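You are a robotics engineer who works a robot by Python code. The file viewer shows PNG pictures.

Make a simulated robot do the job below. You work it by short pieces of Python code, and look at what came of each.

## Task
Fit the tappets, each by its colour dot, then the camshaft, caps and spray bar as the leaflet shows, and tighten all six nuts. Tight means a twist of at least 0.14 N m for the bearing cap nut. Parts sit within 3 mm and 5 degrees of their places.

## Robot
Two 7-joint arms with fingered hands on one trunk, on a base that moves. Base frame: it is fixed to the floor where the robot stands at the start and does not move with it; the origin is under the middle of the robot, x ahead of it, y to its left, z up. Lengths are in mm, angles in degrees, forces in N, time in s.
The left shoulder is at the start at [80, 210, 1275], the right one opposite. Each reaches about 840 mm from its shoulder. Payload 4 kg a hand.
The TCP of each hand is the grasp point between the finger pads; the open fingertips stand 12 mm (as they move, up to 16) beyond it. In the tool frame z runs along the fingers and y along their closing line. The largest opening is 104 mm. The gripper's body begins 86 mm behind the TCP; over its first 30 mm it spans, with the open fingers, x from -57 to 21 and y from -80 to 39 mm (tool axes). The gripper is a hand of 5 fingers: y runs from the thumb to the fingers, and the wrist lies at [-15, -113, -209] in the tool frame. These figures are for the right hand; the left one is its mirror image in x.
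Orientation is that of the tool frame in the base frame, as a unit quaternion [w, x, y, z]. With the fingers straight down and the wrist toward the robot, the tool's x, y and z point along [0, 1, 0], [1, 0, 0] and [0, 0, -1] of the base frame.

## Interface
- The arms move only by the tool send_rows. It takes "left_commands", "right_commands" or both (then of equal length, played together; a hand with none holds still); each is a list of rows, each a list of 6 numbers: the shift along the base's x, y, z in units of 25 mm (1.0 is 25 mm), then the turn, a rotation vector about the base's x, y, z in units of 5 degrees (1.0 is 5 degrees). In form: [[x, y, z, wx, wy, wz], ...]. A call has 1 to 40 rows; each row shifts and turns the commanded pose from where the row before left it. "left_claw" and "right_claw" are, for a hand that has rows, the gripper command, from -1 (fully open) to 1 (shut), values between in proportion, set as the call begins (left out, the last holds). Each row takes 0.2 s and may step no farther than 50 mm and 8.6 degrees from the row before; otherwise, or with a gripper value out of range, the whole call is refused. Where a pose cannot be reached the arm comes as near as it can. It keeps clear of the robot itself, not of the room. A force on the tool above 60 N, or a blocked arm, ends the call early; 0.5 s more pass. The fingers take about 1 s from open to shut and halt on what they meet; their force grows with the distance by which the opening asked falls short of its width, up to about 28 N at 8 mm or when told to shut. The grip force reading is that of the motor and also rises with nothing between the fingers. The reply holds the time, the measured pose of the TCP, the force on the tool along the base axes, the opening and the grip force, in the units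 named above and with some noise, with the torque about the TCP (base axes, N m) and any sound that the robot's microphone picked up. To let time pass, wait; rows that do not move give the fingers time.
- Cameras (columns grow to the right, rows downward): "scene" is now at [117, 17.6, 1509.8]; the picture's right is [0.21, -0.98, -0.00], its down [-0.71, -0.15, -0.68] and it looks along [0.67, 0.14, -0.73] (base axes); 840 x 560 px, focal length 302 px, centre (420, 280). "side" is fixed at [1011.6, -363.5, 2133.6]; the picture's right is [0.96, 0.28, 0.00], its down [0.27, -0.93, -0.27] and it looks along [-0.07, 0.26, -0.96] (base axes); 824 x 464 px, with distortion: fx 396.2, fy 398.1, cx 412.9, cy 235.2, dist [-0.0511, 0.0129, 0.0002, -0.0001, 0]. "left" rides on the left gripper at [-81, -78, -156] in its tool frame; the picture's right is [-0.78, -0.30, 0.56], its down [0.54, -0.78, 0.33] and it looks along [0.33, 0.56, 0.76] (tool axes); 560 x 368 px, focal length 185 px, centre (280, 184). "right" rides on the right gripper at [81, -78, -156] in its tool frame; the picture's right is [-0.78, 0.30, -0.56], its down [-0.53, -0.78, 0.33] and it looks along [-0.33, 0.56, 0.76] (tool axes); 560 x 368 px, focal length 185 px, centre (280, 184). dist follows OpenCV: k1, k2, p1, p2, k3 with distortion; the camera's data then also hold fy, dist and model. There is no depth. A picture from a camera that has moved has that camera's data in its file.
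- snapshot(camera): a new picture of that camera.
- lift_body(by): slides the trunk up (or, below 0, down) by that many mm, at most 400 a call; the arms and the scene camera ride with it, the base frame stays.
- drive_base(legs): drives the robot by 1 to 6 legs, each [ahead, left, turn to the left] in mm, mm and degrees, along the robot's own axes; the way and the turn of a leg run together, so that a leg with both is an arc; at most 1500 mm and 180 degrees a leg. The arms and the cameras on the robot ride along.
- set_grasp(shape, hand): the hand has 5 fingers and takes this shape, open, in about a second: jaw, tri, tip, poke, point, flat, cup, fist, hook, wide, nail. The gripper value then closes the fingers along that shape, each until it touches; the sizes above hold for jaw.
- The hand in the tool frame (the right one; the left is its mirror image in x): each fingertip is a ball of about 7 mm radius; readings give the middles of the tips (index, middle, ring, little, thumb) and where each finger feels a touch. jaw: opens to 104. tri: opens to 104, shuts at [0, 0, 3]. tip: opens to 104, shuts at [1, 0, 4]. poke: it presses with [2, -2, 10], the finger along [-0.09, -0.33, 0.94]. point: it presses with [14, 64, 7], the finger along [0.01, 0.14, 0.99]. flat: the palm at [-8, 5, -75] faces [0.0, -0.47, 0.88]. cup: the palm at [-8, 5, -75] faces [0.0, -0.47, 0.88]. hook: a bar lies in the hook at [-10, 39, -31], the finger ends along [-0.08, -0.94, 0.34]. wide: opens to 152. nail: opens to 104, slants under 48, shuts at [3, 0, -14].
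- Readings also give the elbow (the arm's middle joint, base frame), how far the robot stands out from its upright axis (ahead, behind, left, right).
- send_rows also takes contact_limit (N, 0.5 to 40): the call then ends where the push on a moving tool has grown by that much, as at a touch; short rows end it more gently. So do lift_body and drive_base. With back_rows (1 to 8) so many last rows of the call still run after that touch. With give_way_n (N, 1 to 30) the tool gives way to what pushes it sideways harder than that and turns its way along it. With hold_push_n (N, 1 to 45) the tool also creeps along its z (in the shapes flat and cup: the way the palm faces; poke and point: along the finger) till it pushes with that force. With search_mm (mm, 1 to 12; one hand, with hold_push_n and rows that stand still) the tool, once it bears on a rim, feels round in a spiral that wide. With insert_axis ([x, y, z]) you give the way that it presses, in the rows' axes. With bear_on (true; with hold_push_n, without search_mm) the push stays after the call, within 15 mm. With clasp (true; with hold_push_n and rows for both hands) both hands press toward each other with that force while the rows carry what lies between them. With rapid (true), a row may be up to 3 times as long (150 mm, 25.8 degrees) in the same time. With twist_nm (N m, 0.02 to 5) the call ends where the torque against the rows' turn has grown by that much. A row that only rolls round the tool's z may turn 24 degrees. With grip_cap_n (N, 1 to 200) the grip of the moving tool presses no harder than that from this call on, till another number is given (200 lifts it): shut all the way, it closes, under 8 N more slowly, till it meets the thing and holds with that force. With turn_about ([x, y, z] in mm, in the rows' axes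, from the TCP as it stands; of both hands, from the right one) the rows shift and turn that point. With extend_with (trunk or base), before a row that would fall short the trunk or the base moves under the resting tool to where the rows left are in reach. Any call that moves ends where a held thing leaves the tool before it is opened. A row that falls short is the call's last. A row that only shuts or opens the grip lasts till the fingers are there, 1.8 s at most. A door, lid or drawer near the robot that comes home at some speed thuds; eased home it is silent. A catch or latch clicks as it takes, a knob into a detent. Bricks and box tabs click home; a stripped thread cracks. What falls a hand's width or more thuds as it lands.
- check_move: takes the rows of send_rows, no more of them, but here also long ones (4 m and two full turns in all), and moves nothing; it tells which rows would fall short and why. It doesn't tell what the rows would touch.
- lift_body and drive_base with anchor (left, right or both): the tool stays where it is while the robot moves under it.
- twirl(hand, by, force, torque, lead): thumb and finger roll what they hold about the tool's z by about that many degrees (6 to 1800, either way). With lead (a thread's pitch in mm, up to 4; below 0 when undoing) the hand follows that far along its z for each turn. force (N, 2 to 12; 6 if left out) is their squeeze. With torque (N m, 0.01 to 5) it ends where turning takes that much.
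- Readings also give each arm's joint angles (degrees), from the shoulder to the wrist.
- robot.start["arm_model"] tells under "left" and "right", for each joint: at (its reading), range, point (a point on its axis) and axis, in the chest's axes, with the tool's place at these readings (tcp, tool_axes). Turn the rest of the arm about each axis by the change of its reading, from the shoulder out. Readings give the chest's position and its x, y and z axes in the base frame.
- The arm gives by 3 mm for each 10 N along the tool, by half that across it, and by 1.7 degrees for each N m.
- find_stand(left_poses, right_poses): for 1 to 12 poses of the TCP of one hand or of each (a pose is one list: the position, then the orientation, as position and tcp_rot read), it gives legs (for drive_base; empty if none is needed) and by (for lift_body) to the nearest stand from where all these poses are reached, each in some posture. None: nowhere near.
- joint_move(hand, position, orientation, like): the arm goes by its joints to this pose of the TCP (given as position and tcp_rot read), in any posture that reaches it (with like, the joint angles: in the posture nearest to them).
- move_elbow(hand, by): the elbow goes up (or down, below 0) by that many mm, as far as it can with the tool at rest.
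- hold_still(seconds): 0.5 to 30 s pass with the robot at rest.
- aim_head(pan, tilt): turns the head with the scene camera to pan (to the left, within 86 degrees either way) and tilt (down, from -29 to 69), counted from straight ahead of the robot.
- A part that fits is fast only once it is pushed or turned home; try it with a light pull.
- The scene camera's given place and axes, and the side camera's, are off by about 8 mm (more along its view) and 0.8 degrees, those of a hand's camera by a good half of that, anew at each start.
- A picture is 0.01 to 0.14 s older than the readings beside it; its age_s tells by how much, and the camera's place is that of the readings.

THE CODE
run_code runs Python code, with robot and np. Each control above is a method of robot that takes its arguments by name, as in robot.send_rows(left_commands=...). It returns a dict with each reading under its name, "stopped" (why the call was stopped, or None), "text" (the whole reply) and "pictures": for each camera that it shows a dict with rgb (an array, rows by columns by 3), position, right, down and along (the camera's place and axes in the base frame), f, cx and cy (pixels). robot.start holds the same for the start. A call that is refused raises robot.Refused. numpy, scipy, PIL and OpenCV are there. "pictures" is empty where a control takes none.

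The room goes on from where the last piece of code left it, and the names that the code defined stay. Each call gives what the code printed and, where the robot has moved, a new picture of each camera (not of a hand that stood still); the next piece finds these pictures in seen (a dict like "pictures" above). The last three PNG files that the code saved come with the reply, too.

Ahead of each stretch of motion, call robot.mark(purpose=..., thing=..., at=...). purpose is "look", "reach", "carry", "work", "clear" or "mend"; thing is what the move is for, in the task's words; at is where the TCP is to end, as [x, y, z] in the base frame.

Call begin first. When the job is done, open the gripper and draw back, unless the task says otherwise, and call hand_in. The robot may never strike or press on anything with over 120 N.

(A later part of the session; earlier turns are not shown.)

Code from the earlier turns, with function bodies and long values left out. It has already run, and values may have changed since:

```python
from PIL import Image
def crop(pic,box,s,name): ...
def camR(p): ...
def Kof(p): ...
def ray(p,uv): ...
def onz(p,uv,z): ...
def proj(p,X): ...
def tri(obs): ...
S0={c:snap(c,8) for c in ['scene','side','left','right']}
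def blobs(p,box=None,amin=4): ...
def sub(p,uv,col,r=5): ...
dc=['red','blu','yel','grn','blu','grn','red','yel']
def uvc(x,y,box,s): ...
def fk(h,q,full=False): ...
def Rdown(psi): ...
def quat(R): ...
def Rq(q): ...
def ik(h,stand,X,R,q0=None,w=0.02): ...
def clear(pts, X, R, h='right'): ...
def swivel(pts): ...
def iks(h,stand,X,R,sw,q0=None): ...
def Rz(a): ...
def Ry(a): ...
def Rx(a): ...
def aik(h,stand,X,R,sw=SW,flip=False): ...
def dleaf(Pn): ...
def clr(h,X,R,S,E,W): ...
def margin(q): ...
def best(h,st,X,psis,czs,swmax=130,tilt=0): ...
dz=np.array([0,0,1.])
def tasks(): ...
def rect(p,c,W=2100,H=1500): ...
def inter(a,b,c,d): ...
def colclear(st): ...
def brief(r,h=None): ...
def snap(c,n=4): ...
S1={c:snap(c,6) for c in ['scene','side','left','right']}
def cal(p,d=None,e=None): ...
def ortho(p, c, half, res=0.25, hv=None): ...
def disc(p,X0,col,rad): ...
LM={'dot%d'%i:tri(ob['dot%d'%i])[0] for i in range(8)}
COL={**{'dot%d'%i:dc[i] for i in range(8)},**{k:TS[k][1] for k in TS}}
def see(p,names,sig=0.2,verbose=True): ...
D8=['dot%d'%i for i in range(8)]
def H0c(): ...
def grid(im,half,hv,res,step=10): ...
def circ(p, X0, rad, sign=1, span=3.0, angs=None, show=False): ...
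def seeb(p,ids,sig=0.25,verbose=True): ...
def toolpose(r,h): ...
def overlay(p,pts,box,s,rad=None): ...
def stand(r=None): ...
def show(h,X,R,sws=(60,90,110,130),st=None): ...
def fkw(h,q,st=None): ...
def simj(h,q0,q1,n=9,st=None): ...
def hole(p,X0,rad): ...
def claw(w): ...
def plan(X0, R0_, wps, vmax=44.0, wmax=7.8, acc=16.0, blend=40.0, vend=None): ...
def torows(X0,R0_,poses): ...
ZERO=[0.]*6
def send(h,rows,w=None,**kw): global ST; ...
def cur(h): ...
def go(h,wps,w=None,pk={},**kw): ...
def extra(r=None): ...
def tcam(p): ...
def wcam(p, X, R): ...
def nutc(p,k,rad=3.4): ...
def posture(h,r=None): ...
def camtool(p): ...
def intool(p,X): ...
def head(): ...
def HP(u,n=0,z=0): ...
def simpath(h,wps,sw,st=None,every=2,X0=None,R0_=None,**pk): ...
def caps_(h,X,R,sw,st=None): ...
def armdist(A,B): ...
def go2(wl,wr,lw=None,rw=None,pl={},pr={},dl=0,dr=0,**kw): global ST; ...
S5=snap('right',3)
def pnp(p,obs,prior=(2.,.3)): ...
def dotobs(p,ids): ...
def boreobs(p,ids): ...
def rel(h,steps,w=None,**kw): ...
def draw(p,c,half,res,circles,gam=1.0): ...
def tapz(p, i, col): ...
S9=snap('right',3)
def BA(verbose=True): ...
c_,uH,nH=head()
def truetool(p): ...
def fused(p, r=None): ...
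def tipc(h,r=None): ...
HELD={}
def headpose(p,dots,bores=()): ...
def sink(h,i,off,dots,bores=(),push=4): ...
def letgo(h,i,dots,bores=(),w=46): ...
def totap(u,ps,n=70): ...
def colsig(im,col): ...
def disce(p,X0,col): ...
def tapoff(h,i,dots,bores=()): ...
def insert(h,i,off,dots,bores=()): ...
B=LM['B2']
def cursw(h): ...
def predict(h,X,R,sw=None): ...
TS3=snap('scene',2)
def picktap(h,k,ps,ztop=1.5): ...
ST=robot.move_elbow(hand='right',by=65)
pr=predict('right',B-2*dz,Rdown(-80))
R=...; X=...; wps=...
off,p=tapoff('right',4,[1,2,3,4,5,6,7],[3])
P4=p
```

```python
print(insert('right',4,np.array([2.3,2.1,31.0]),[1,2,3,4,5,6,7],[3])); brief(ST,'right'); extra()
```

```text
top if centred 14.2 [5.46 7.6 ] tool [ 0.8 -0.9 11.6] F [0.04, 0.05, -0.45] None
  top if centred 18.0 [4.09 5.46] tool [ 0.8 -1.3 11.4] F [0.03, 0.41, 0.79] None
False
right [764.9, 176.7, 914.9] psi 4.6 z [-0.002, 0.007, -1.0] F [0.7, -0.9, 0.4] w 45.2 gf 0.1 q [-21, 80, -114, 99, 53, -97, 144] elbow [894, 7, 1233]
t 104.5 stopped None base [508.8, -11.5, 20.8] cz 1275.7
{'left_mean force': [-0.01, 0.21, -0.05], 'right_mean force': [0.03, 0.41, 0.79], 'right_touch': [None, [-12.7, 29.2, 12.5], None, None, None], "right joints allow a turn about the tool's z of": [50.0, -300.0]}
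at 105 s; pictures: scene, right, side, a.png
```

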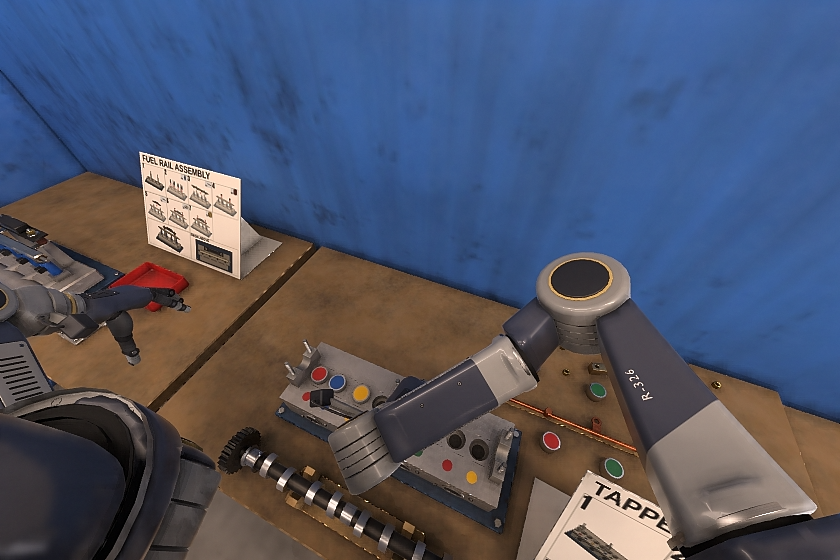

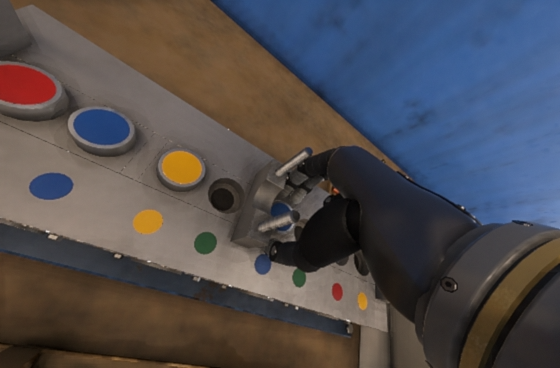

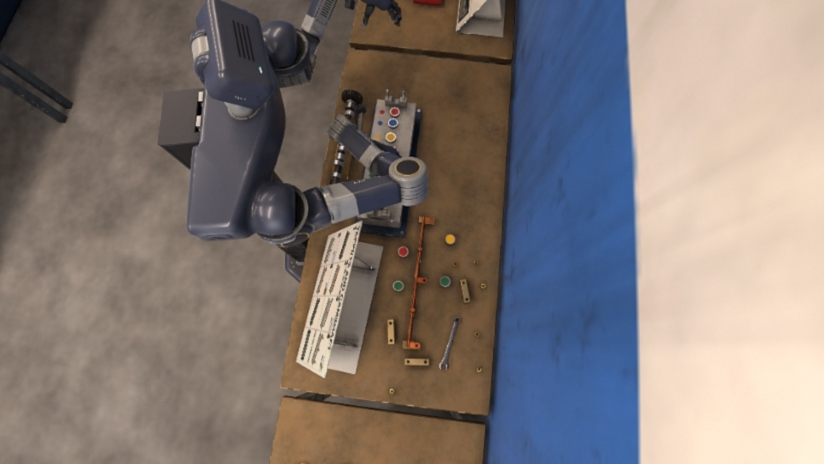

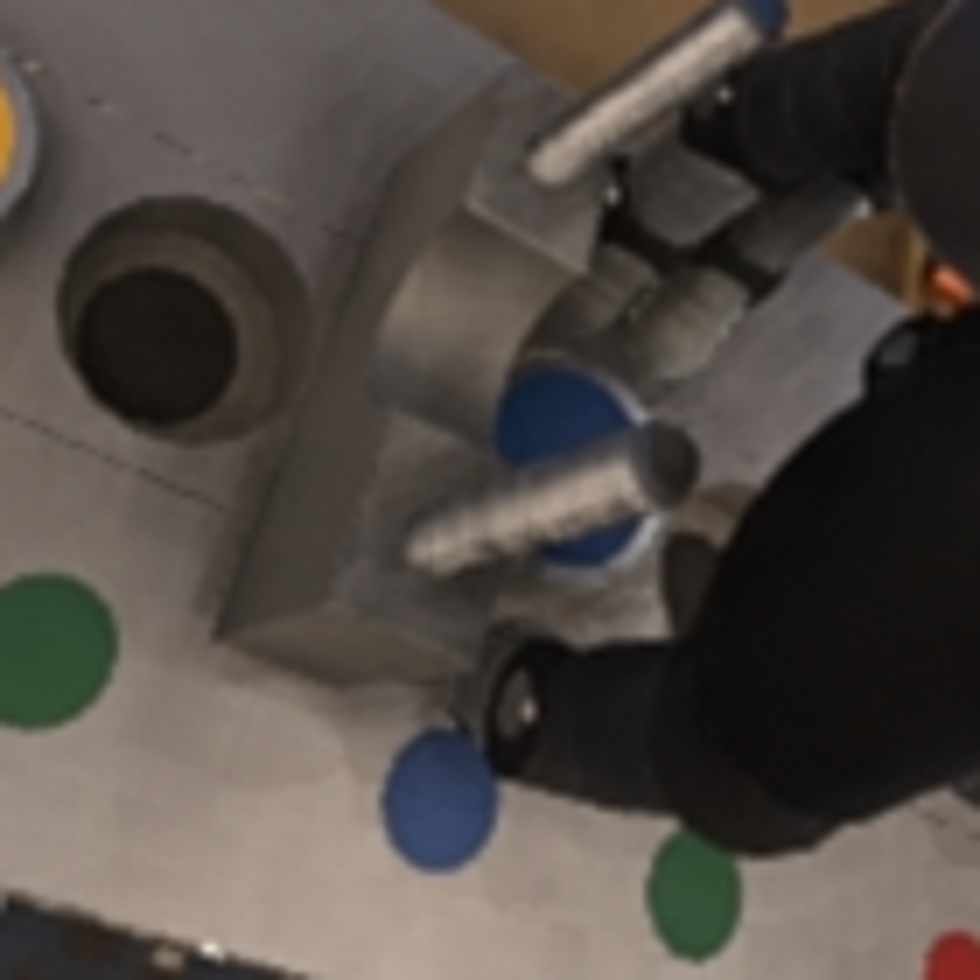

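```python
B=LM['G2']; print(predict('right',B-2*dz,Rdown(-15),100))
X,R=cur('right')
wps=[(X+[0,0,25]-1.5*uH,R,10),(X+[0,0,75]-5*uH,R,30),(HP(-55,90,80),Rdown(3),60),(np.r_[B[:2]+[-30,40],945],Rdown(-12),50),(np.r_[B[:2],915],Rdown(-15),15),(np.r_[B[:2],880],Rdown(-15))]
simpath('right',wps,98,every=0)
robot.mark(purpose='reach',thing='green tappet',at=np.round(B-2*dz,1).tolist())
go('right',wps,w=48); pr=predict('right',B-2*dz,Rdown(-15)); print(posture('right')[0],pr)
T4=fused(snap('right',2)); TS4=snap('scene',2)
for i in (0,1,2,4): print(i,tapz(TS4|{'eps':np.zeros(6)},i,dc[i]))
```

```text
(53, 108, [61, 73, -125, 98, 23, -63, 106])
rows 16 min arm,hand,margin,|q6| [64. 71. 12. 67.]
right [1058.9, -135.6, 881.4] psi -14.7 z [0.002, -0.009, -1.0] F [-0.6, -0.5, -0.5] w 48.0 gf 0.1 q [55, 86, -129, 103, 31, -62, 114] elbow [901, -360, 1267]
t 108.7 stopped None base [508.8, -11.5, 20.8] cz 1276.2
sw 114 arm 92 hand 104 (81, 108, [54, 81, -133, 98, 27, -59, 117])
0 (np.float64(12.08), array([ 0.14, -0.05]))
1 (np.float64(11.77), array([-0.1 ,  0.05]))
2 (np.float64(11.73), array([-0.17,  0.1 ]))
4 (np.float64(11.74), array([ 0.27, -0.31]))
at 109 s; pictures: scene, right, side
```

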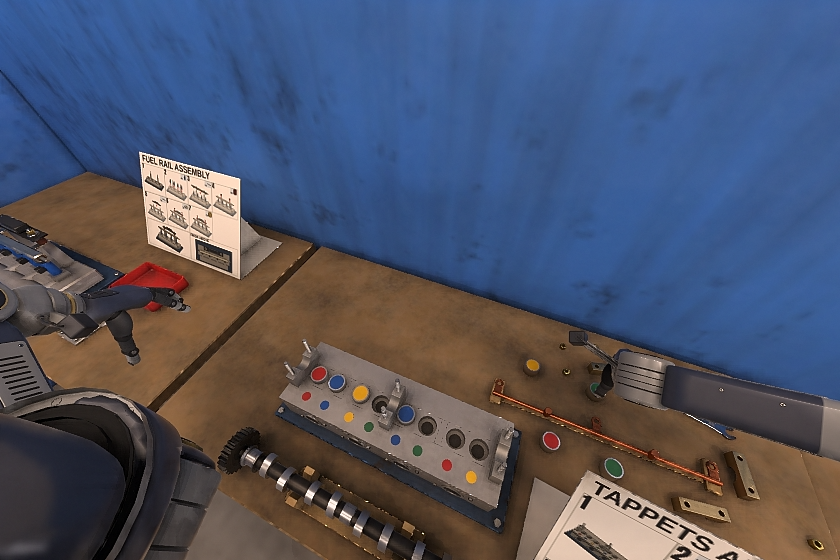

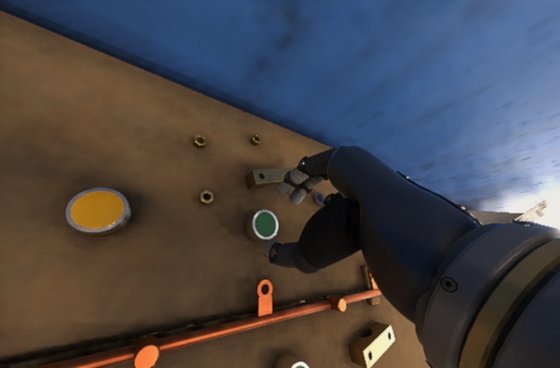

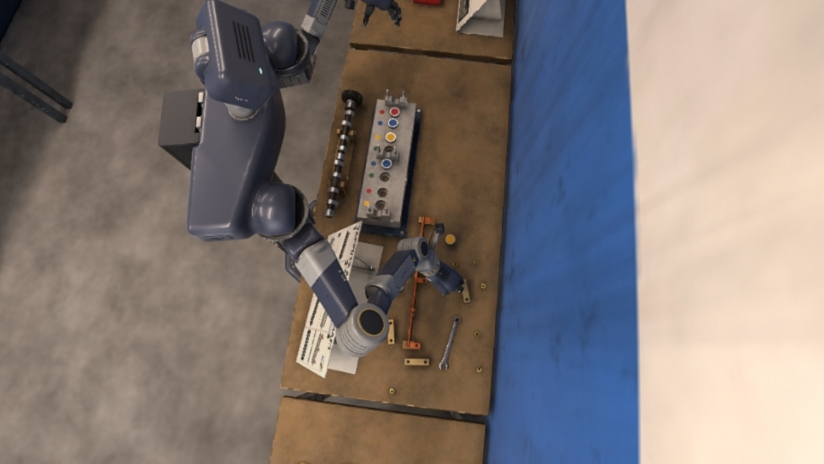

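```python
if picktap('right','G2',-15):
    X,R=cur('right')
    wps=[(X+[0,0,80],R,45),(np.array([1010,40,975.]),Rdown(5),120)]+totap(-72,25)
    simpath('right',wps,102,every=0)
    robot.mark(purpose='carry',thing='green tappet',at=np.round(HP(-72,0,12),1).tolist())
    go('right',wps); print(posture('right')[0])
    off,p=tapoff('right',5,[2,3,4,5,6,7],[]); P5=p
    Image.fromarray(draw(p,HP(-72),40,0.1,[(HP(-72),17.4),(HP(-72)+off,14),(HP(-72)+off-24*dz,17)],.7)).save('b.png')
```

```text
right [1056.4, -135.7, 843.0] psi -15.3 z [0.002, 0.001, -1.0] F [0.2, 0.1, -0.3] w 48.0 gf 0.1 q [57, 77, -129, 98, 24, -61, 112] elbow [891, -365, 1220]
t 109.9 stopped None base [508.8, -11.5, 20.8] cz 1276.8
in tool [-1.   0.9 -2.7] 14.5
right [1059.0, -136.9, 843.0] psi -15.3 z [0.002, 0.004, -1.0] F [-0.1, 0.4, 0.2] w 28.2 gf 13.5 q [57, 77, -129, 98, 24, -61, 112] elbow [890, -363, 1222]
t 111.4 stopped None base [508.8, -11.5, 20.8] cz 1276.8
held [ 0.78 -0.78 -2.63] tips (array([-0.11377591, -0.32966447]), np.float64(22.37033977473797)) sw 107 arm 69 hand 106
rows 16 min arm,hand,margin,|q6| [ 62. 100.  22.  63.]
right [772.6, 135.4, 936.5] psi 24.9 z [-0.002, -0.003, -1.0] F [-0.4, 0.4, -0.7] w 27.3 gf 13.3 q [-5, 77, -115, 116, 36, -96, 126] elbow [932, -65, 1219]
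t 115.1 stopped None base [508.8, -11.5, 20.8] cz 1278.7
sw 91 arm 72 hand 134
pnp (array([ 0.1 ,  0.64,  0.52,  0.12, -0.14,  0.04]), 0.05) r 14.08 by height [ 1.11  0.75 33.37] by fingers [ 1.59  0.57 32.69] tool [ 1.41  0.32 30.74] [-0.0039 -0.0033 -1.    ]
at 115 s; pictures: scene, right, side, b.png
```

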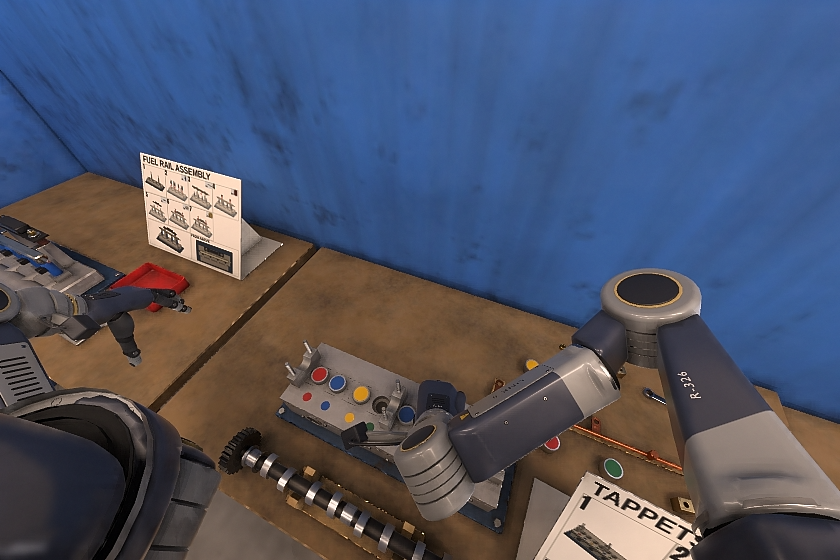

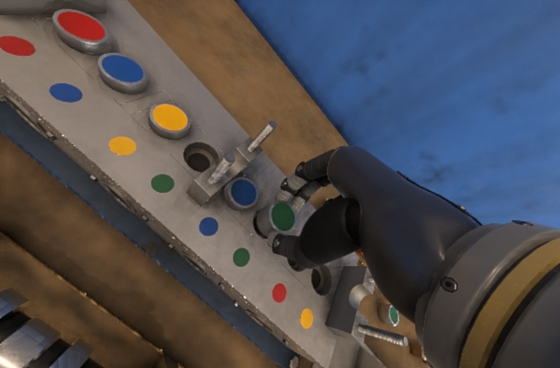

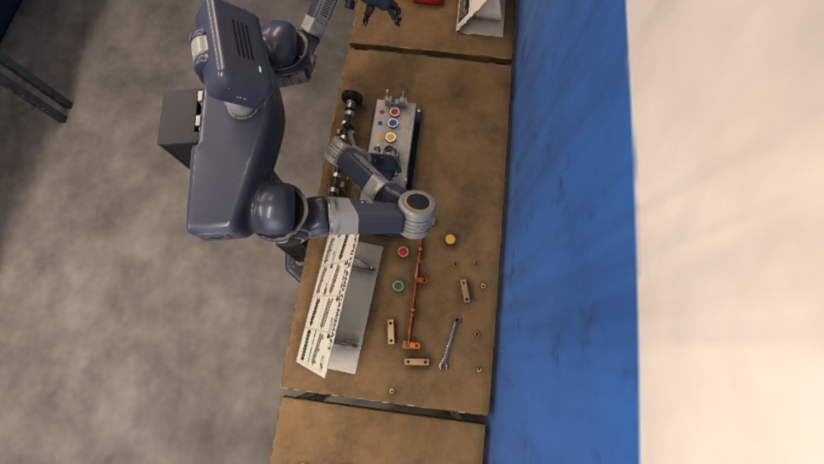

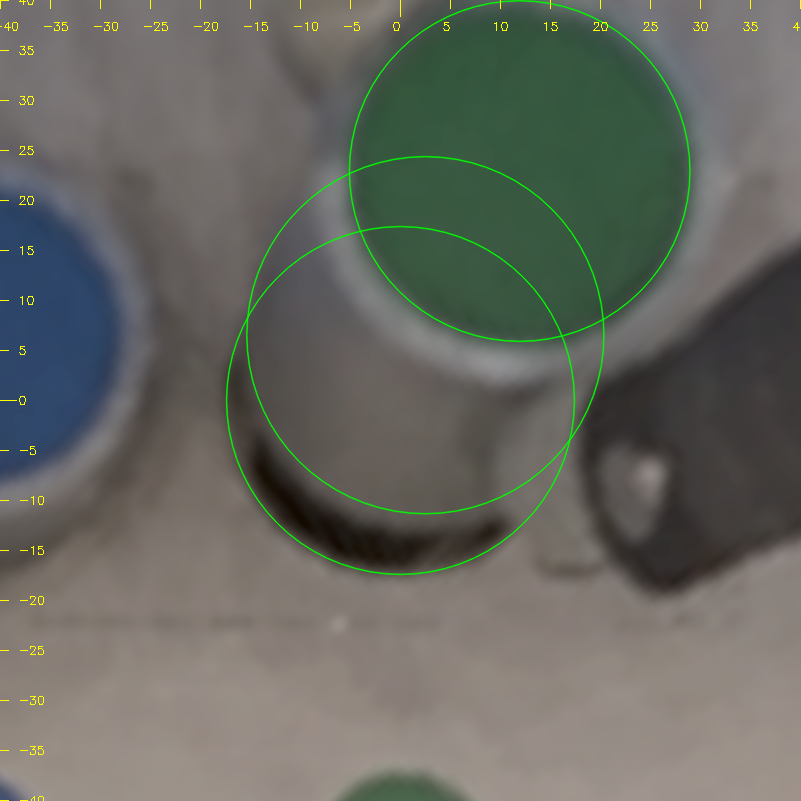

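```python
print(insert('right',5,np.array([1.2,0.6,32.0]),[2,3,4,5,6,7],[])); brief(ST,'right')
STUDS=[HP(u,n,z) for u in (210,0,-210) for n in (26,-26) for z in (35,55,75)]
def headclr(S,E,W):
    t=np.linspace(0,1,16)[:,None]; Pn=np.vstack([S+(E-S)*t,E+(W-E)*t]); return np.linalg.norm(Pn[:,None]-np.array(STUDS)[None],axis=-1).min()-62
def show(h,X,R,sws=(30,50,70,90),st=None):
    X=np.array(X,float); o=aik(h,st or stand(),X,R,sws)
    if o is None: print('   out of reach'); return
    q,S,E,W=o; ca,ch=clr(h,X,R,S,E,W)
    for i,s in enumerate(sws): print('   sw',s,np.round(q[i]).astype(int),'E',np.round(E[i]).astype(int),'arm',round(ca[i]),'hand',round(ch),'head',round(headclr(S,E[i],W)),'marg',round(margin(q[i])))
for cz in (1277,1350):
    st=(*stand()[:3],cz); print('CZ',cz)
    for k,ps in [('Y1',-45),('R1',-75),('G1',-85)]: print(k,ps); show('left',LM[k]-2*dz,Rdown(ps),(30,60),st)
    for u,ps in [(28,13),(-128,-30),(-172,8)]: print(u,ps); show('left',HP(u,0,12),Rdown(ps),(30,60,80),st)
```

```text
top if centred 23.6 [-0. -0.] tool [ 0.1  0.1 20.3] F [1.61, -0.05, 1.92] None
[0.9, 0.0, -8.9]
  top if centred 14.3 [0.1  0.26] tool [ 1.   0.2 11.5] F [1.17, -0.27, 2.11] stopped in row 2 (right hand): it sank and bears again, or is held from two sides; the commanded pose is now the measured one
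  top if centred 12.1 [-0.06 -0.16] tool [ 0.8  0.4 11.6] F [-0.28, 0.12, 0.52] None
True
right [772.7, 135.2, 917.2] psi 25.3 z [-0.011, -0.01, -1.0] F [-0.3, 0.1, 0.9] w 45.8 gf 0.2 q [-5, 74, -117, 114, 34, -94, 125] elbow [932, -66, 1205]
t 122.5 stopped None base [508.8, -11.5, 20.8] cz 1278.7
CZ 1277
Y1 -45
   sw 30 [-17  44 -41  52  40 -53 -23] E [ 704  242 1048] arm 193 hand 144 head 9 marg 50
   sw 60 [ -8  54 -74  52  60 -43 -12] E [ 740  289 1097] arm 202 hand 144 head 46 marg 50
R1 -75
   sw 30 [-17  35 -51  69  48 -62 -38] E [ 668  243 1022] arm 102 hand 47 head -9 marg 53
   sw 60 [ -7  50 -83  69  66 -48 -26] E [ 727  290 1082] arm 102 hand 47 head 31 marg 64
G1 -85
   sw 30 [-44  50 -37  39  55 -57 -49] E [ 716  142 1069] arm 53 hand 37 head 20 marg 37
   sw 60 [-36  58 -70  39  80 -47 -45] E [ 756  167 1110] arm 62 hand 37 head 41 marg 37
28 13
   sw 30 [ 109   35 -145  134   -3  -74   38] E [ 383  349 1039] arm 284 hand 196 head 112 marg -2
   sw 60 [  79   53 -134  134    1  -74   67] E [ 454  458 1107] arm 284 hand 196 head 112 marg 13
   sw 80 [  64   66 -135  134    4  -73   86] E [ 521  496 1168] arm 284 hand 196 head 112 marg 12
-128 -30
   sw 30 [  63   27 -120  125   14  -73   17] E [ 508  362 1014] arm 199 hand 134 head 86 marg 22
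   sw 60 [  43   51 -118  125   18  -66   45] E [ 601  436 1093] arm 199 hand 134 head 86 marg 22
   sw 80 [  32   66 -122  125   19  -60   64] E [ 664  448 1163] arm 199 hand 134 head 97 marg 22
-172 8
   sw 30 [  13   25  -97  116  -11 -102   72] E [ 608  304 1006] arm 112 hand 30 head 63 marg 13
   sw 60 [   4   50 -107  116   11 -102   98] E [ 714  332 1088] arm 112 hand 30 head 68 marg 13
   sw 80 [  -3   66 -114  116   24  -96  114] E [ 768  319 1162] arm 112 hand 30 head 105 marg 19
CZ 1350
Y1 -45
   sw 30 [-22  43 -38  36  46 -41 -32] E [ 703  223 1119] arm 186 hand 144 head 59 marg 34
   sw 60 [-15  50 -72  36  68 -33 -24] E [ 734  258 1153] arm 197 hand 144 head 79 marg 34
R1 -75
   sw 30 [-20  32 -50  57  51 -51 -47] E [ 659  232 1088] arm 102 hand 47 head 38 marg 55
   sw 60 [-11  45 -83  57  70 -39 -37] E [ 715  270 1136] arm 102 hand 47 head 40 marg 55
G1 -85
   sw 30 [-50  51 -34  19  64 -46 -65] E [ 710  115 1149] arm 39 hand 37 head 49 marg 17
   sw 60 [-46  55 -66  19  92 -41 -63] E [ 736  128 1171] arm 48 hand 37 head 58 marg 17
28 13
   sw 30 [ 115   36 -154  121   -9  -59   42] E [ 366  342 1118] arm 284 hand 196 head 112 marg -8
   sw 60 [  82   50 -145  121   -9  -63   72] E [ 445  447 1168] arm 284 hand 196 head 112 marg 2
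   sw 80 [  65   60 -145  121   -7  -65   91] E [ 518  484 1213] arm 284 hand 196 head 112 marg 2
-128 -30
   sw 30 [  74   28 -135  114    9  -58   17] E [ 482  365 1090] arm 199 hand 134 head 98 marg 12
   sw 60 [  46   47 -129  114    8  -54   47] E [ 583  430 1152] arm 199 hand 134 head 98 marg 18
   sw 80 [  33   59 -132  114    6  -52   68] E [ 655  438 1208] arm 199 hand 134 head 100 marg 15
-172 8
   sw 30 [  25   24 -113  106  -15  -88   78] E [ 585  320 1077] arm 112 hand 30 head 101 marg 27
   sw 60 [   8   45 -117  106    4  -91  102] E [ 695  336 1145] arm 112 hand 30 head 102 marg 24
   sw 80 [  -2   59 -123  106   15  -88  117] E [ 755  315 1205] arm 112 hand 30 head 117 marg 24
at 123 s; pictures: scene, right, side, a.png
```

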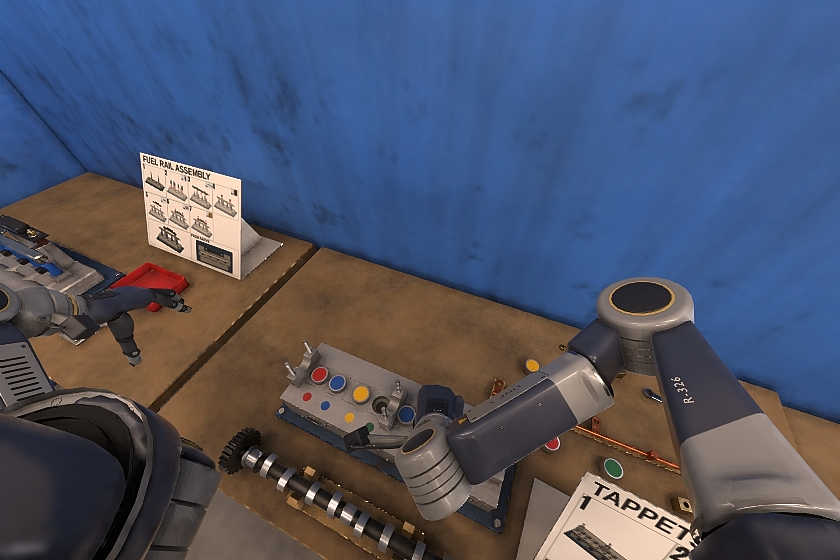

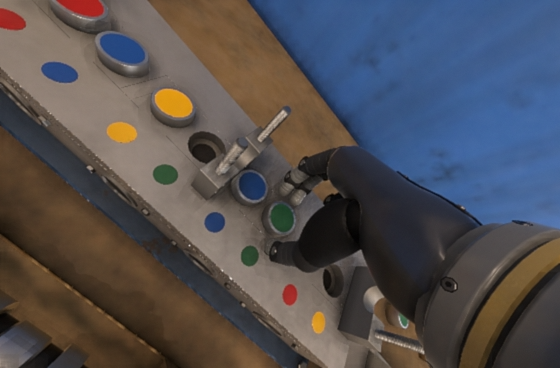

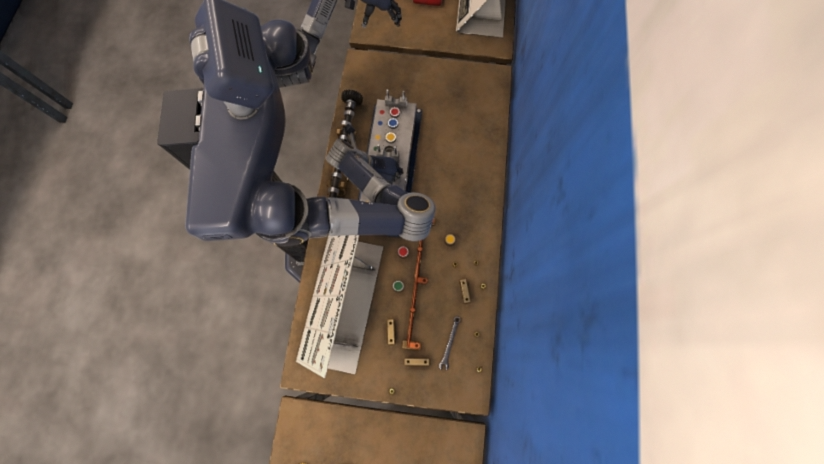

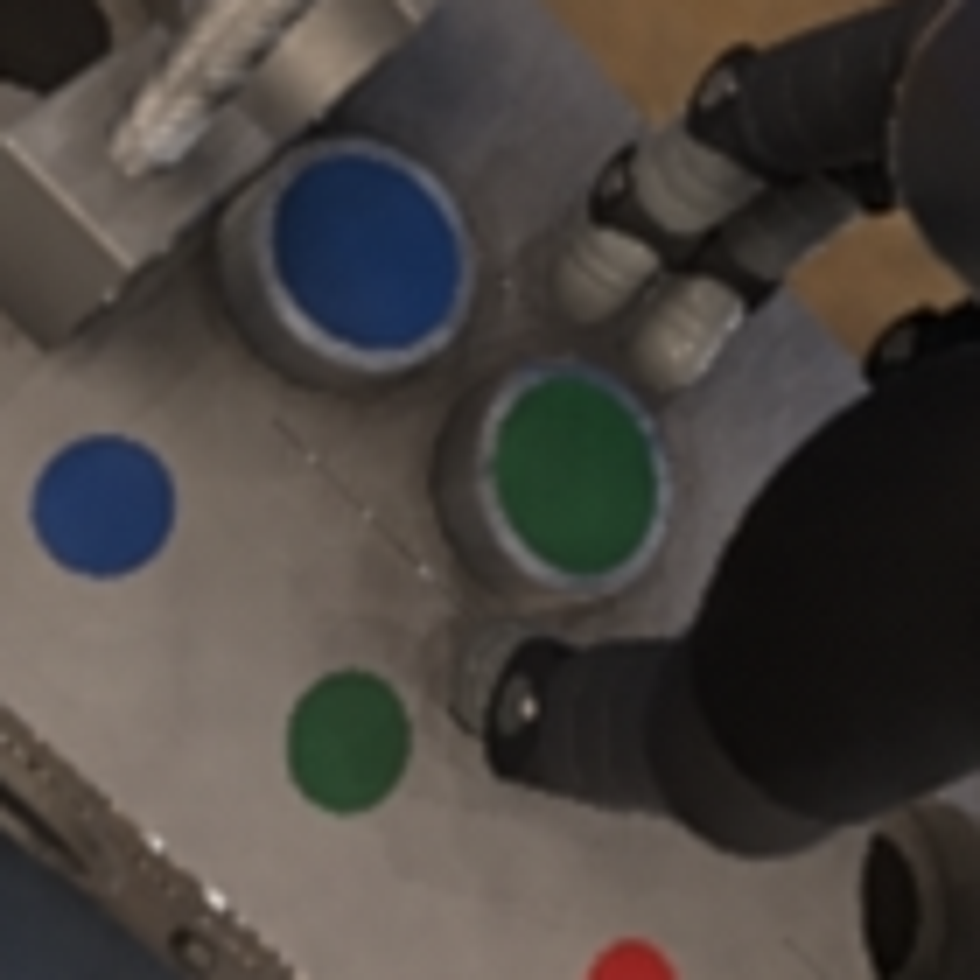

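```python
def simj(h,q0,q1,n=9,st=None):
    for t in np.linspace(0,1,n):
        q=np.array(q0)*(1-t)+np.array(q1)*t; X,R,p=fkw(h,q,st); ca,ch=clr(h,X,R,p[1],p[3][None],p[5])
        print(round(t,2),np.round(X).astype(int),'tilt %.0f'%np.degrees(np.arccos(min(1,-R[2,2]))),'E',np.round(p[3]).astype(int),'arm',round(ca[0]),'hand',round(ch),'head',round(headclr(p[1],p[3],p[5])),'wall',round(1213-X@nH),'tcp un',np.round([(X-HP(0))@uH,(X-HP(0))@nH]))
X,R=cur('right')
RPARK=(np.array([1080,-370,1000.]),Rdown(-15))
wps=[(X+[0,0,75],R,30),(HP(-80,100,90),Rdown(20),70),(np.array([1030,-20,1000.]),Rdown(0),120),RPARK]
simpath('right',wps,92,every=0)
Xh=np.r_[LM['R1'][:2],905]; Rh=Rdown(-75); q1=aik('left',stand(),Xh,Rh,[72])[0][0]; simj('left',ST['left_joint angles'],q1)
```

```text
rows 20 min arm,hand,margin,|q6| [ 69. 108.   7.  53.]
0.0 [ 605  636 1020] tilt 0 E [ 408  385 1051] arm 387 hand 624 head 235 wall 515 tcp un [448. -85.]
0.12 [ 722  607 1014] tilt 1 E [ 443  412 1060] arm 387 hand 579 head 191 wall 404 tcp un [401.  26.]
0.25 [ 827  545 1006] tilt 1 E [ 486  431 1070] arm 387 hand 521 head 145 wall 310 tcp un [323. 119.]
0.38 [910 457 994] tilt 1 E [ 534  441 1080] arm 387 hand 452 head 107 wall 242 tcp un [223. 187.]
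0.5 [965 350 980] tilt 1 E [ 586  439 1091] arm 387 hand 373 head 82 wall 204 tcp un [109. 225.]
0.62 [990 235 964] tilt 1 E [ 637  424 1102] arm 375 hand 287 head 72 wall 198 tcp un [ -9. 231.]
0.75 [985 120 946] tilt 1 E [ 685  397 1114] arm 284 hand 199 head 74 wall 222 tcp un [-121.  208.]
0.88 [953  14 926] tilt 0 E [ 727  358 1126] arm 191 hand 111 head 95 wall 270 tcp un [-221.  159.]
1.0 [898 -78 905] tilt 0 E [ 760  308 1138] arm 99 hand 32 head 89 wall 338 tcp un [-303.   91.]
at 123 s; pictures: none, as the robot has not moved
```

```python
RPARK=(np.array([1090,-370,975.]),Rdown(-15))
wps=[(X+[0,0,60],R,30),(HP(-80,100,70),Rdown(22),70),(np.array([1040,-20,975.]),Rdown(5),120),RPARK]
simpath('right',wps,92,every=0)
robot.mark(purpose='clear',thing='green tappet',at=RPARK[0].tolist())
go('right',wps); print(posture('right')[0])
robot.mark(purpose='reach',thing='red tappet',at=np.round(LM['R1']-2*dz,1).tolist())
ST=robot.set_grasp(shape='tri',hand='left')
Rh=Rdown(-88); q1=aik('left',stand(),Xh,Rh,[72])[0][0]
ST=robot.joint_move(hand='left',position=Xh.tolist(),orientation=quat(Rh),like=q1.tolist()); brief(ST,'left'); print(posture('left')[0],predict('left',LM['R1']-2*dz,Rh))
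L1=fused(snap('left',3)); TS5=snap('scene',2)
```

```text
rows 20 min arm,hand,margin,|q6| [69. 97.  9. 50.]
right [1092.6, -370.5, 973.4] psi -15.3 z [-0.004, -0.001, -1.0] F [-0.5, 0.1, -0.2] w 44.3 gf 0.1 q [90, 102, -124, 95, 61, -31, 65] elbow [749, -455, 1353]
t 127.1 stopped None base [508.8, -11.5, 20.8] cz 1277.8
sw 123 arm 117 hand 137
left [898.9, -78.3, 905.6] psi -88.1 z [-0.002, 0.002, -1.0] F [0.3, 0.2, 0.1] w 102.2 gf 0.2 q [-7, 60, -84, 71, 82, -55, -39] elbow [762, 296, 1126]
t 132.4 stopped None base [508.8, -11.5, 20.8] cz 1278.3
sw 67 arm 117 hand 56 (120, 73, [-9, 55, -86, 63, 84, -49, -47])
at 132 s; pictures: scene, right, left, side
```

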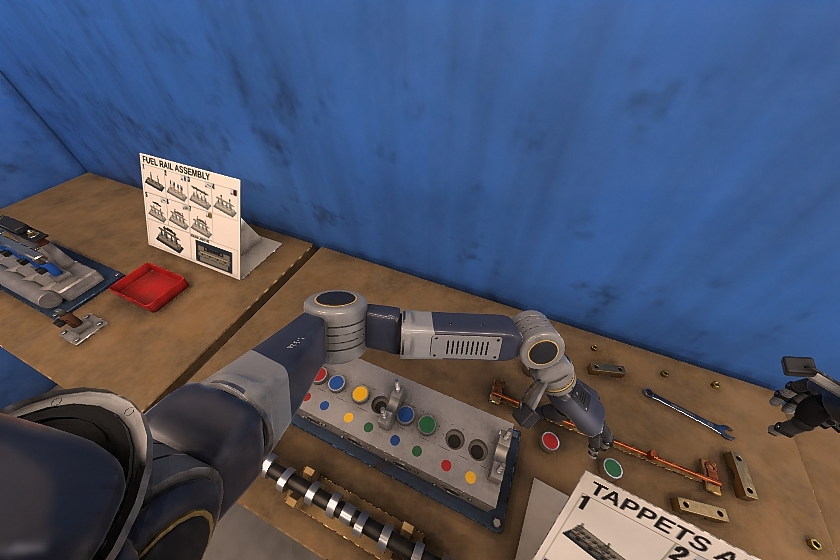

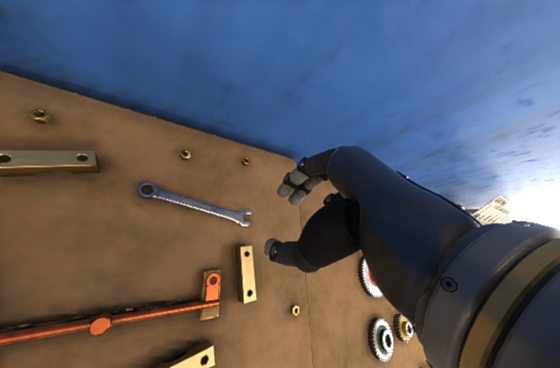

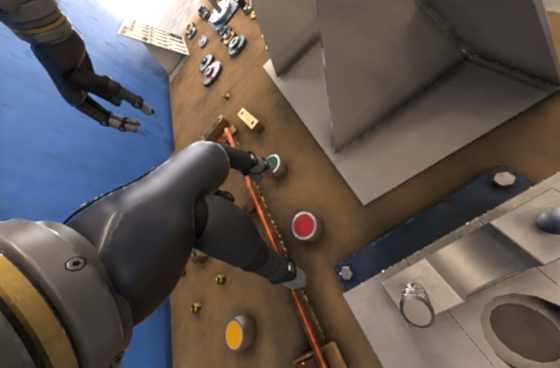

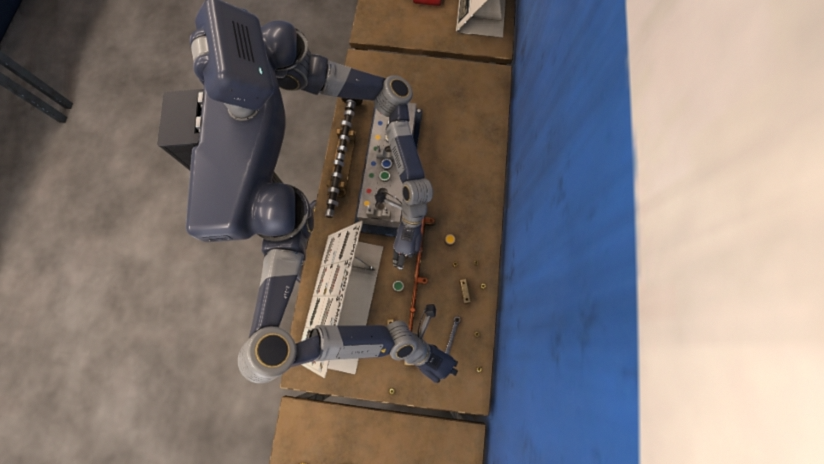

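```python
see(L1,['R1','Y1'],0.15); 
for p_ in (P4,P5): see(p_,D8[2:],0.12,False)
BA(False)
c_,uH,nH=head()
ims=[]
for (u,n),vs in {(210,26):[S5,S9,S1['scene']],(210,-26):[S5,S9,S1['scene']],(0,26):[P4,P5,S5],(0,-26):[P4,P5,S5],(-210,26):[L1,S0['left'],S1['scene']],(-210,-26):[P5,S0['left'],S1['scene']]}.items():
    ims.append(np.vstack([draw(p,HP(u,n,76),13,0.1,[(HP(u,n,76),4)],.8) for p in vs]))
Image.fromarray(np.hstack(ims)).save('a.png')
```

```text
left R1 [303.2 224.8] 13.9 [ 1.  -0.4 -0. ]
left Y1 [233.3 334.3] 13.5 [ 1.1 -0.4  0. ]
scene [ 1.36  2.85 -1.34 -0.67 -0.14  0.08] +- [1.02 1.2  0.87 0.09 0.06 0.06]
side [ 0.11  2.41  6.67  0.12  0.16 -0.1 ] +- [4.72 3.46 1.56 0.14 0.21 0.07]
left [ 5.51  2.32  5.83 -0.48  0.13 -0.01] +- [0.98 0.92 0.84 0.1  0.13 0.08]
right [-2.35  2.45  0.53  0.1  -0.2   0.1 ] +- [0.8  0.74 0.61 0.12 0.11 0.06]
at 132 s; pictures: a.png
```

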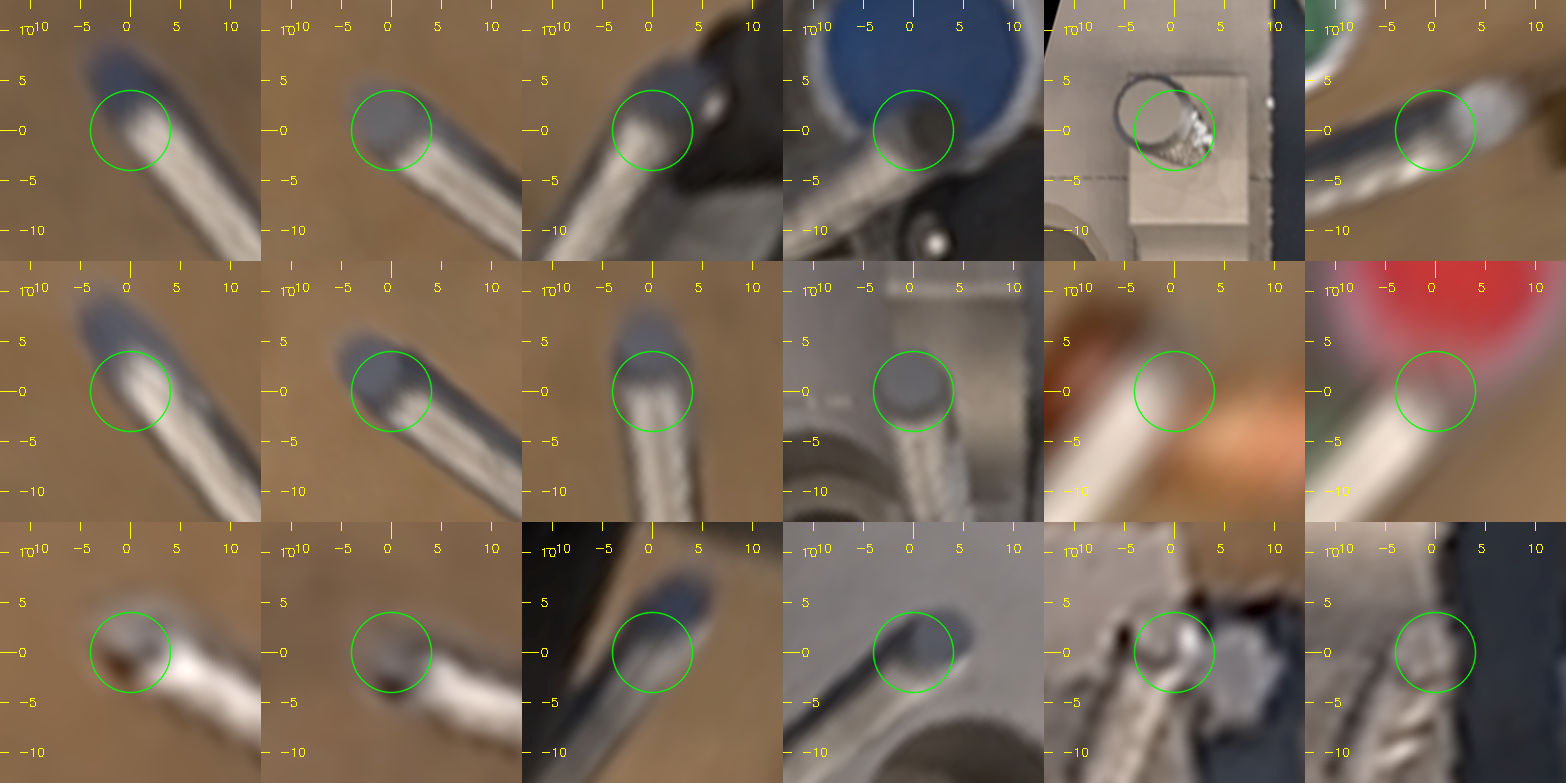

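```python
STUDS=[HP(u,n,z) for u in (209,0,-209) for n in (26,-26) for z in (35,50,65,80)]
def camclr(h,X,R):
    m=-1 if h=='left' else 1; C=X+R@np.array([85*m,-85,-168.]); return np.linalg.norm(np.array(STUDS)-C,axis=1).min()-32
def simpath(h,wps,sw,st=None,every=0,X0=None,R0_=None,**pk):
    X,R=cur(h) if X0 is None else (X0,R0_)
    po=plan(X,R,wps,**pk); out=[]
    for i,(X,R) in enumerate(po):
        o=aik(h,st or stand(),X,R,[sw])
        if o is None: print(i,np.round(X),'OUT'); continue
        q,S,E,W=o; ca,ch=clr(h,X,R,S,E,W); v=X-HP(0); sd=np.linalg.norm((np.array(STUDS)-X)[:,:2],axis=1).min()
        out.append((ca[0],ch,margin(q[0]),abs(q[0,5]),headclr(S,E[0],W),camclr(h,X,R)))
        if every and (i%every==0 or i==len(po)-1): print(i,np.round(X).astype(int),'unz',np.round([v@uH,v@nH,v[2]]).astype(int),'stud',round(sd),np.round(q[0]).astype(int),np.round(out[-1]).astype(int))
    m=np.round(np.min(out,0)); print('rows',len(po),'min arm,hand,margin,|q6|,head,cam',m); return m
B=LM['R1']
robot.mark(purpose='reach',thing='red tappet',at=np.round(B-2*dz,1).tolist())
def picktap(h,k,ps,ztop=1.5,w=None,via=[]):
    T=snap(h,2); fused(T); B=disc(T,LM[k],COL[k],12)[2]
    if np.linalg.norm(B-LM[k])>5: print('moved',B-LM[k]); crop(T,(180,130,380,300),5,'a.png'); return False
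    B=(B+LM[k])/2; R=Rdown(ps)
    go(h,via+[(B-ztop*dz+R@[0,0.6,0],R)],w=w,pk=dict(acc=8 if not via else 12))
    T=fused(snap(h,2)); X,R=truetool(T); uv,rr,B2=disc(T,LM[k],COL[k],12); t=R.T@(B2-X); print('in tool',np.round(t,1),round(rr,1))
    if np.abs(t[:2]).max()>4.5 or not 12.5<rr<15.5: crop(T,(180,130,380,300),5,'a.png'); return False
    dv=R@np.array([t[0],t[1]+.6,t[2]+ztop])
    if np.linalg.norm(dv)>1.5: rel(h,[dv],w=0,grip_cap_n=14)
    send(h,[ZERO],w=0,grip_cap_n=14)
    if ST[h+'_gripper_force']<8: send(h,[ZERO],w=0)
    brief(ST,h); T=fused(snap(h,2)); X,R=truetool(T); HELD[h]=(R.T@(disc(T,LM[k],COL[k],12)[2]-X),COL[k]); print('held',np.round(HELD[h][0],2),'tips',tipc(h),posture(h)[0])
    HELD[h+'pic']=T
    return ST[h+'_gripper_force']>6
via=[(np.r_[B[:2],880],Rdown(-118),15)]
simpath('left',via+[(B-2*dz,Rdown(-118))],67,acc=12)
if picktap('left','R1',-118,w=46,via=via):
    X,R=cur('left')
    wps=[(X+[0,0,70],R,30),(HP(-215,115,65),Rdown(-90),70),(HP(-135,75,70),Rdown(-40),50),(HP(-128,0,72),Rdown(-25),25),(HP(-128,0,32),Rdown(-25))]
    simpath('left',wps,65,every=1)
```

```text
rows 9 min arm,hand,margin,|q6|,head,cam [119.  59.  41.  56.  63.  28.]
left [898.6, -78.8, 842.7] psi -117.9 z [-0.002, 0.0, -1.0] F [0.0, 0.2, -1.0] w 46.5 gf 0.1 q [-21, 59, -77, 43, 98, -68, -86] elbow [766, 232, 1117]
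t 134.5 stopped None base [508.8, -11.5, 20.8] cz 1278.2
in tool [-0.1 -1.3 -2.3] 13.6
left [898.9, -78.7, 843.1] psi -117.9 z [0.0, -0.0, -1.0] F [-0.1, -0.1, -0.3] w 30.9 gf 12.3 q [-21, 59, -77, 44, 98, -68, -86] elbow [764, 232, 1119]
t 135.8 stopped None base [508.8, -11.5, 20.8] cz 1278.2
held [-0.36  0.09 -1.88] tips (array([-0.01018928, -0.16558418]), np.float64(22.7488476515782)) sw 66 arm 142 hand 123
0 [899 -79 854] unz [-304   91  -51] stud 115 [-21  59 -76  44  96 -70 -85] [144 122  42  70  65  34]
1 [899 -79 881] unz [-304   91  -24] stud 115 [-19  61 -76  49  96 -72 -81] [144 113  43  72  76  52]
2 [900 -67 920] unz [-293   94   15] stud 108 [-14  63 -76  57  95 -73 -73] [155 109  42  73  92  85]
3 [903 -42 936] unz [-269  101   31] stud 96 [ -7  63 -77  66  93 -71 -64] [170 110  44  71  98 103]
4 [905 -17 951] unz [-244  107   46] stud 89 [  0  63 -79  73  91 -69 -56] [186 115  46  69 107 123]
5 [905   4 963] unz [-223  110   58] stud 86 [  6  63 -80  79  88 -68 -47] [200 123  47  68 106 138]
6 [901  21 969] unz [-206  109   64] stud 83 [ 12  63 -81  86  84 -66 -38] [207 128  49  66  97 146]
7 [894  33 971] unz [-193  104   66] stud 80 [ 16  62 -83  92  79 -64 -28] [208 131  51  64  90 149]
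8 [886  44 972] unz [-181   98   67] stud 77 [ 21  61 -85  98  72 -62 -17] [208 133  49  62  85 150]
9 [878  55 973] unz [-168   92   68] stud 77 [ 25  61 -88 103  66 -62  -7] [209 137  44  62  84 149]
10 [870  66 973] unz [-156   86   69] stud 80 [ 28  60 -90 108  59 -62   4] [211 141  39  62  85 148]
11 [861  77 974] unz [-144   79   69] stud 84 [ 31  60 -92 113  52 -63  15] [212 139  34  63  88 148]
12 [842  83 975] unz [-135   61   70] stud 82 [ 34  59 -96 119  43 -66  28] [210 137  28  66  90 148]
13 [807  82 976] unz [-130   26   71] stud 79 [  34   58 -102  127   33  -72   44] [207 136  20  72  91 153]
14 [782  81 964] unz [-128    1   60] stud 85 [  34   57 -109  130   24  -75   55] [205 134  17  75  89 151]
15 [781  80 944] unz [-128    0   40] stud 85 [  36   56 -114  128   19  -72   56] [200 133  19  72  87 136]
16 [781  80 937] unz [-128    0   32] stud 85 [  37   56 -116  128   18  -71   56] [198 131  19  71  86 130]
rows 17 min arm,hand,margin,|q6|,head,cam [144. 109.  17.  62.  65.  34.]
at 136 s; pictures: scene, left, side
```

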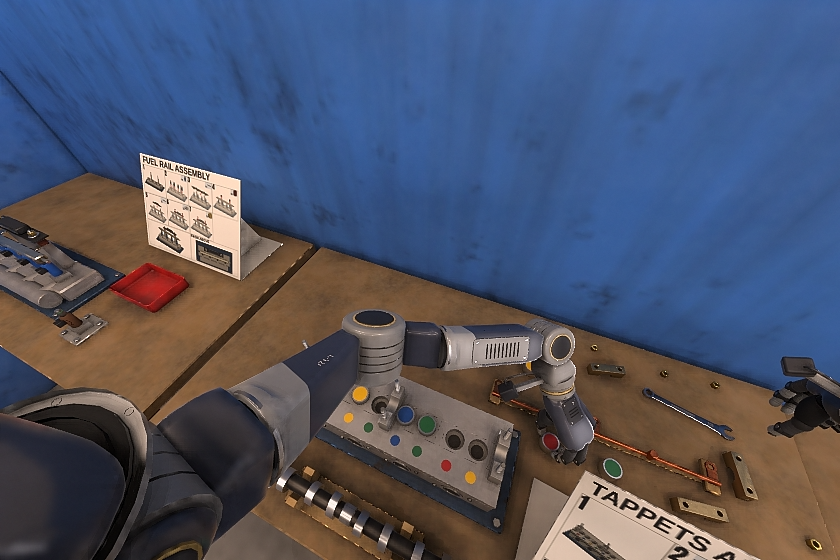

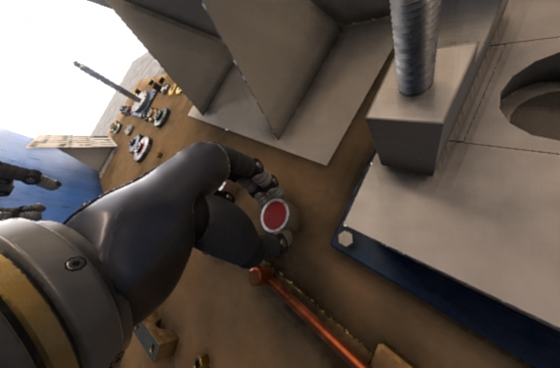

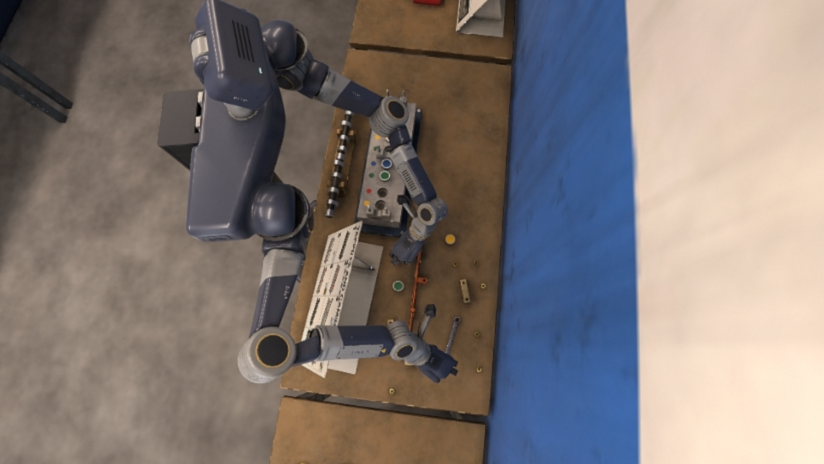

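```python
robot.mark(purpose='carry',thing='red tappet',at=np.round(HP(-128,0,12),1).tolist())
go('left',wps); print(posture('left')[0])
off,p=tapoff('left',6,[5,6,7],[7]); P6=p
Image.fromarray(draw(p,HP(-128),40,0.1,[(HP(-128),17.4),(HP(-128)+off,14),(HP(-128)+off-26*dz,17)],.7)).save('b.png')
```

```text
left [779.2, 79.7, 937.4] psi -25.2 z [0.0, 0.007, -1.0] F [0.6, 0.1, -0.4] w 28.3 gf 13.8 q [42, 46, -115, 128, 15, -75, 46] elbow [599, 423, 1077]
t 139.6 stopped None base [508.8, -11.5, 20.8] cz 1279.6
sw 53 arm 197 hand 131
pnp (array([ 1.34,  0.08,  0.16, -0.18,  0.05, -0.1 ]), 0.05) r 14.49 by height [-1.18 -2.31 35.18] by fingers [-1.3  -2.36 35.35] tool [-1.12 -2.22 33.31] [-0.002  0.009 -1.   ]
at 140 s; pictures: scene, left, side, b.png
```

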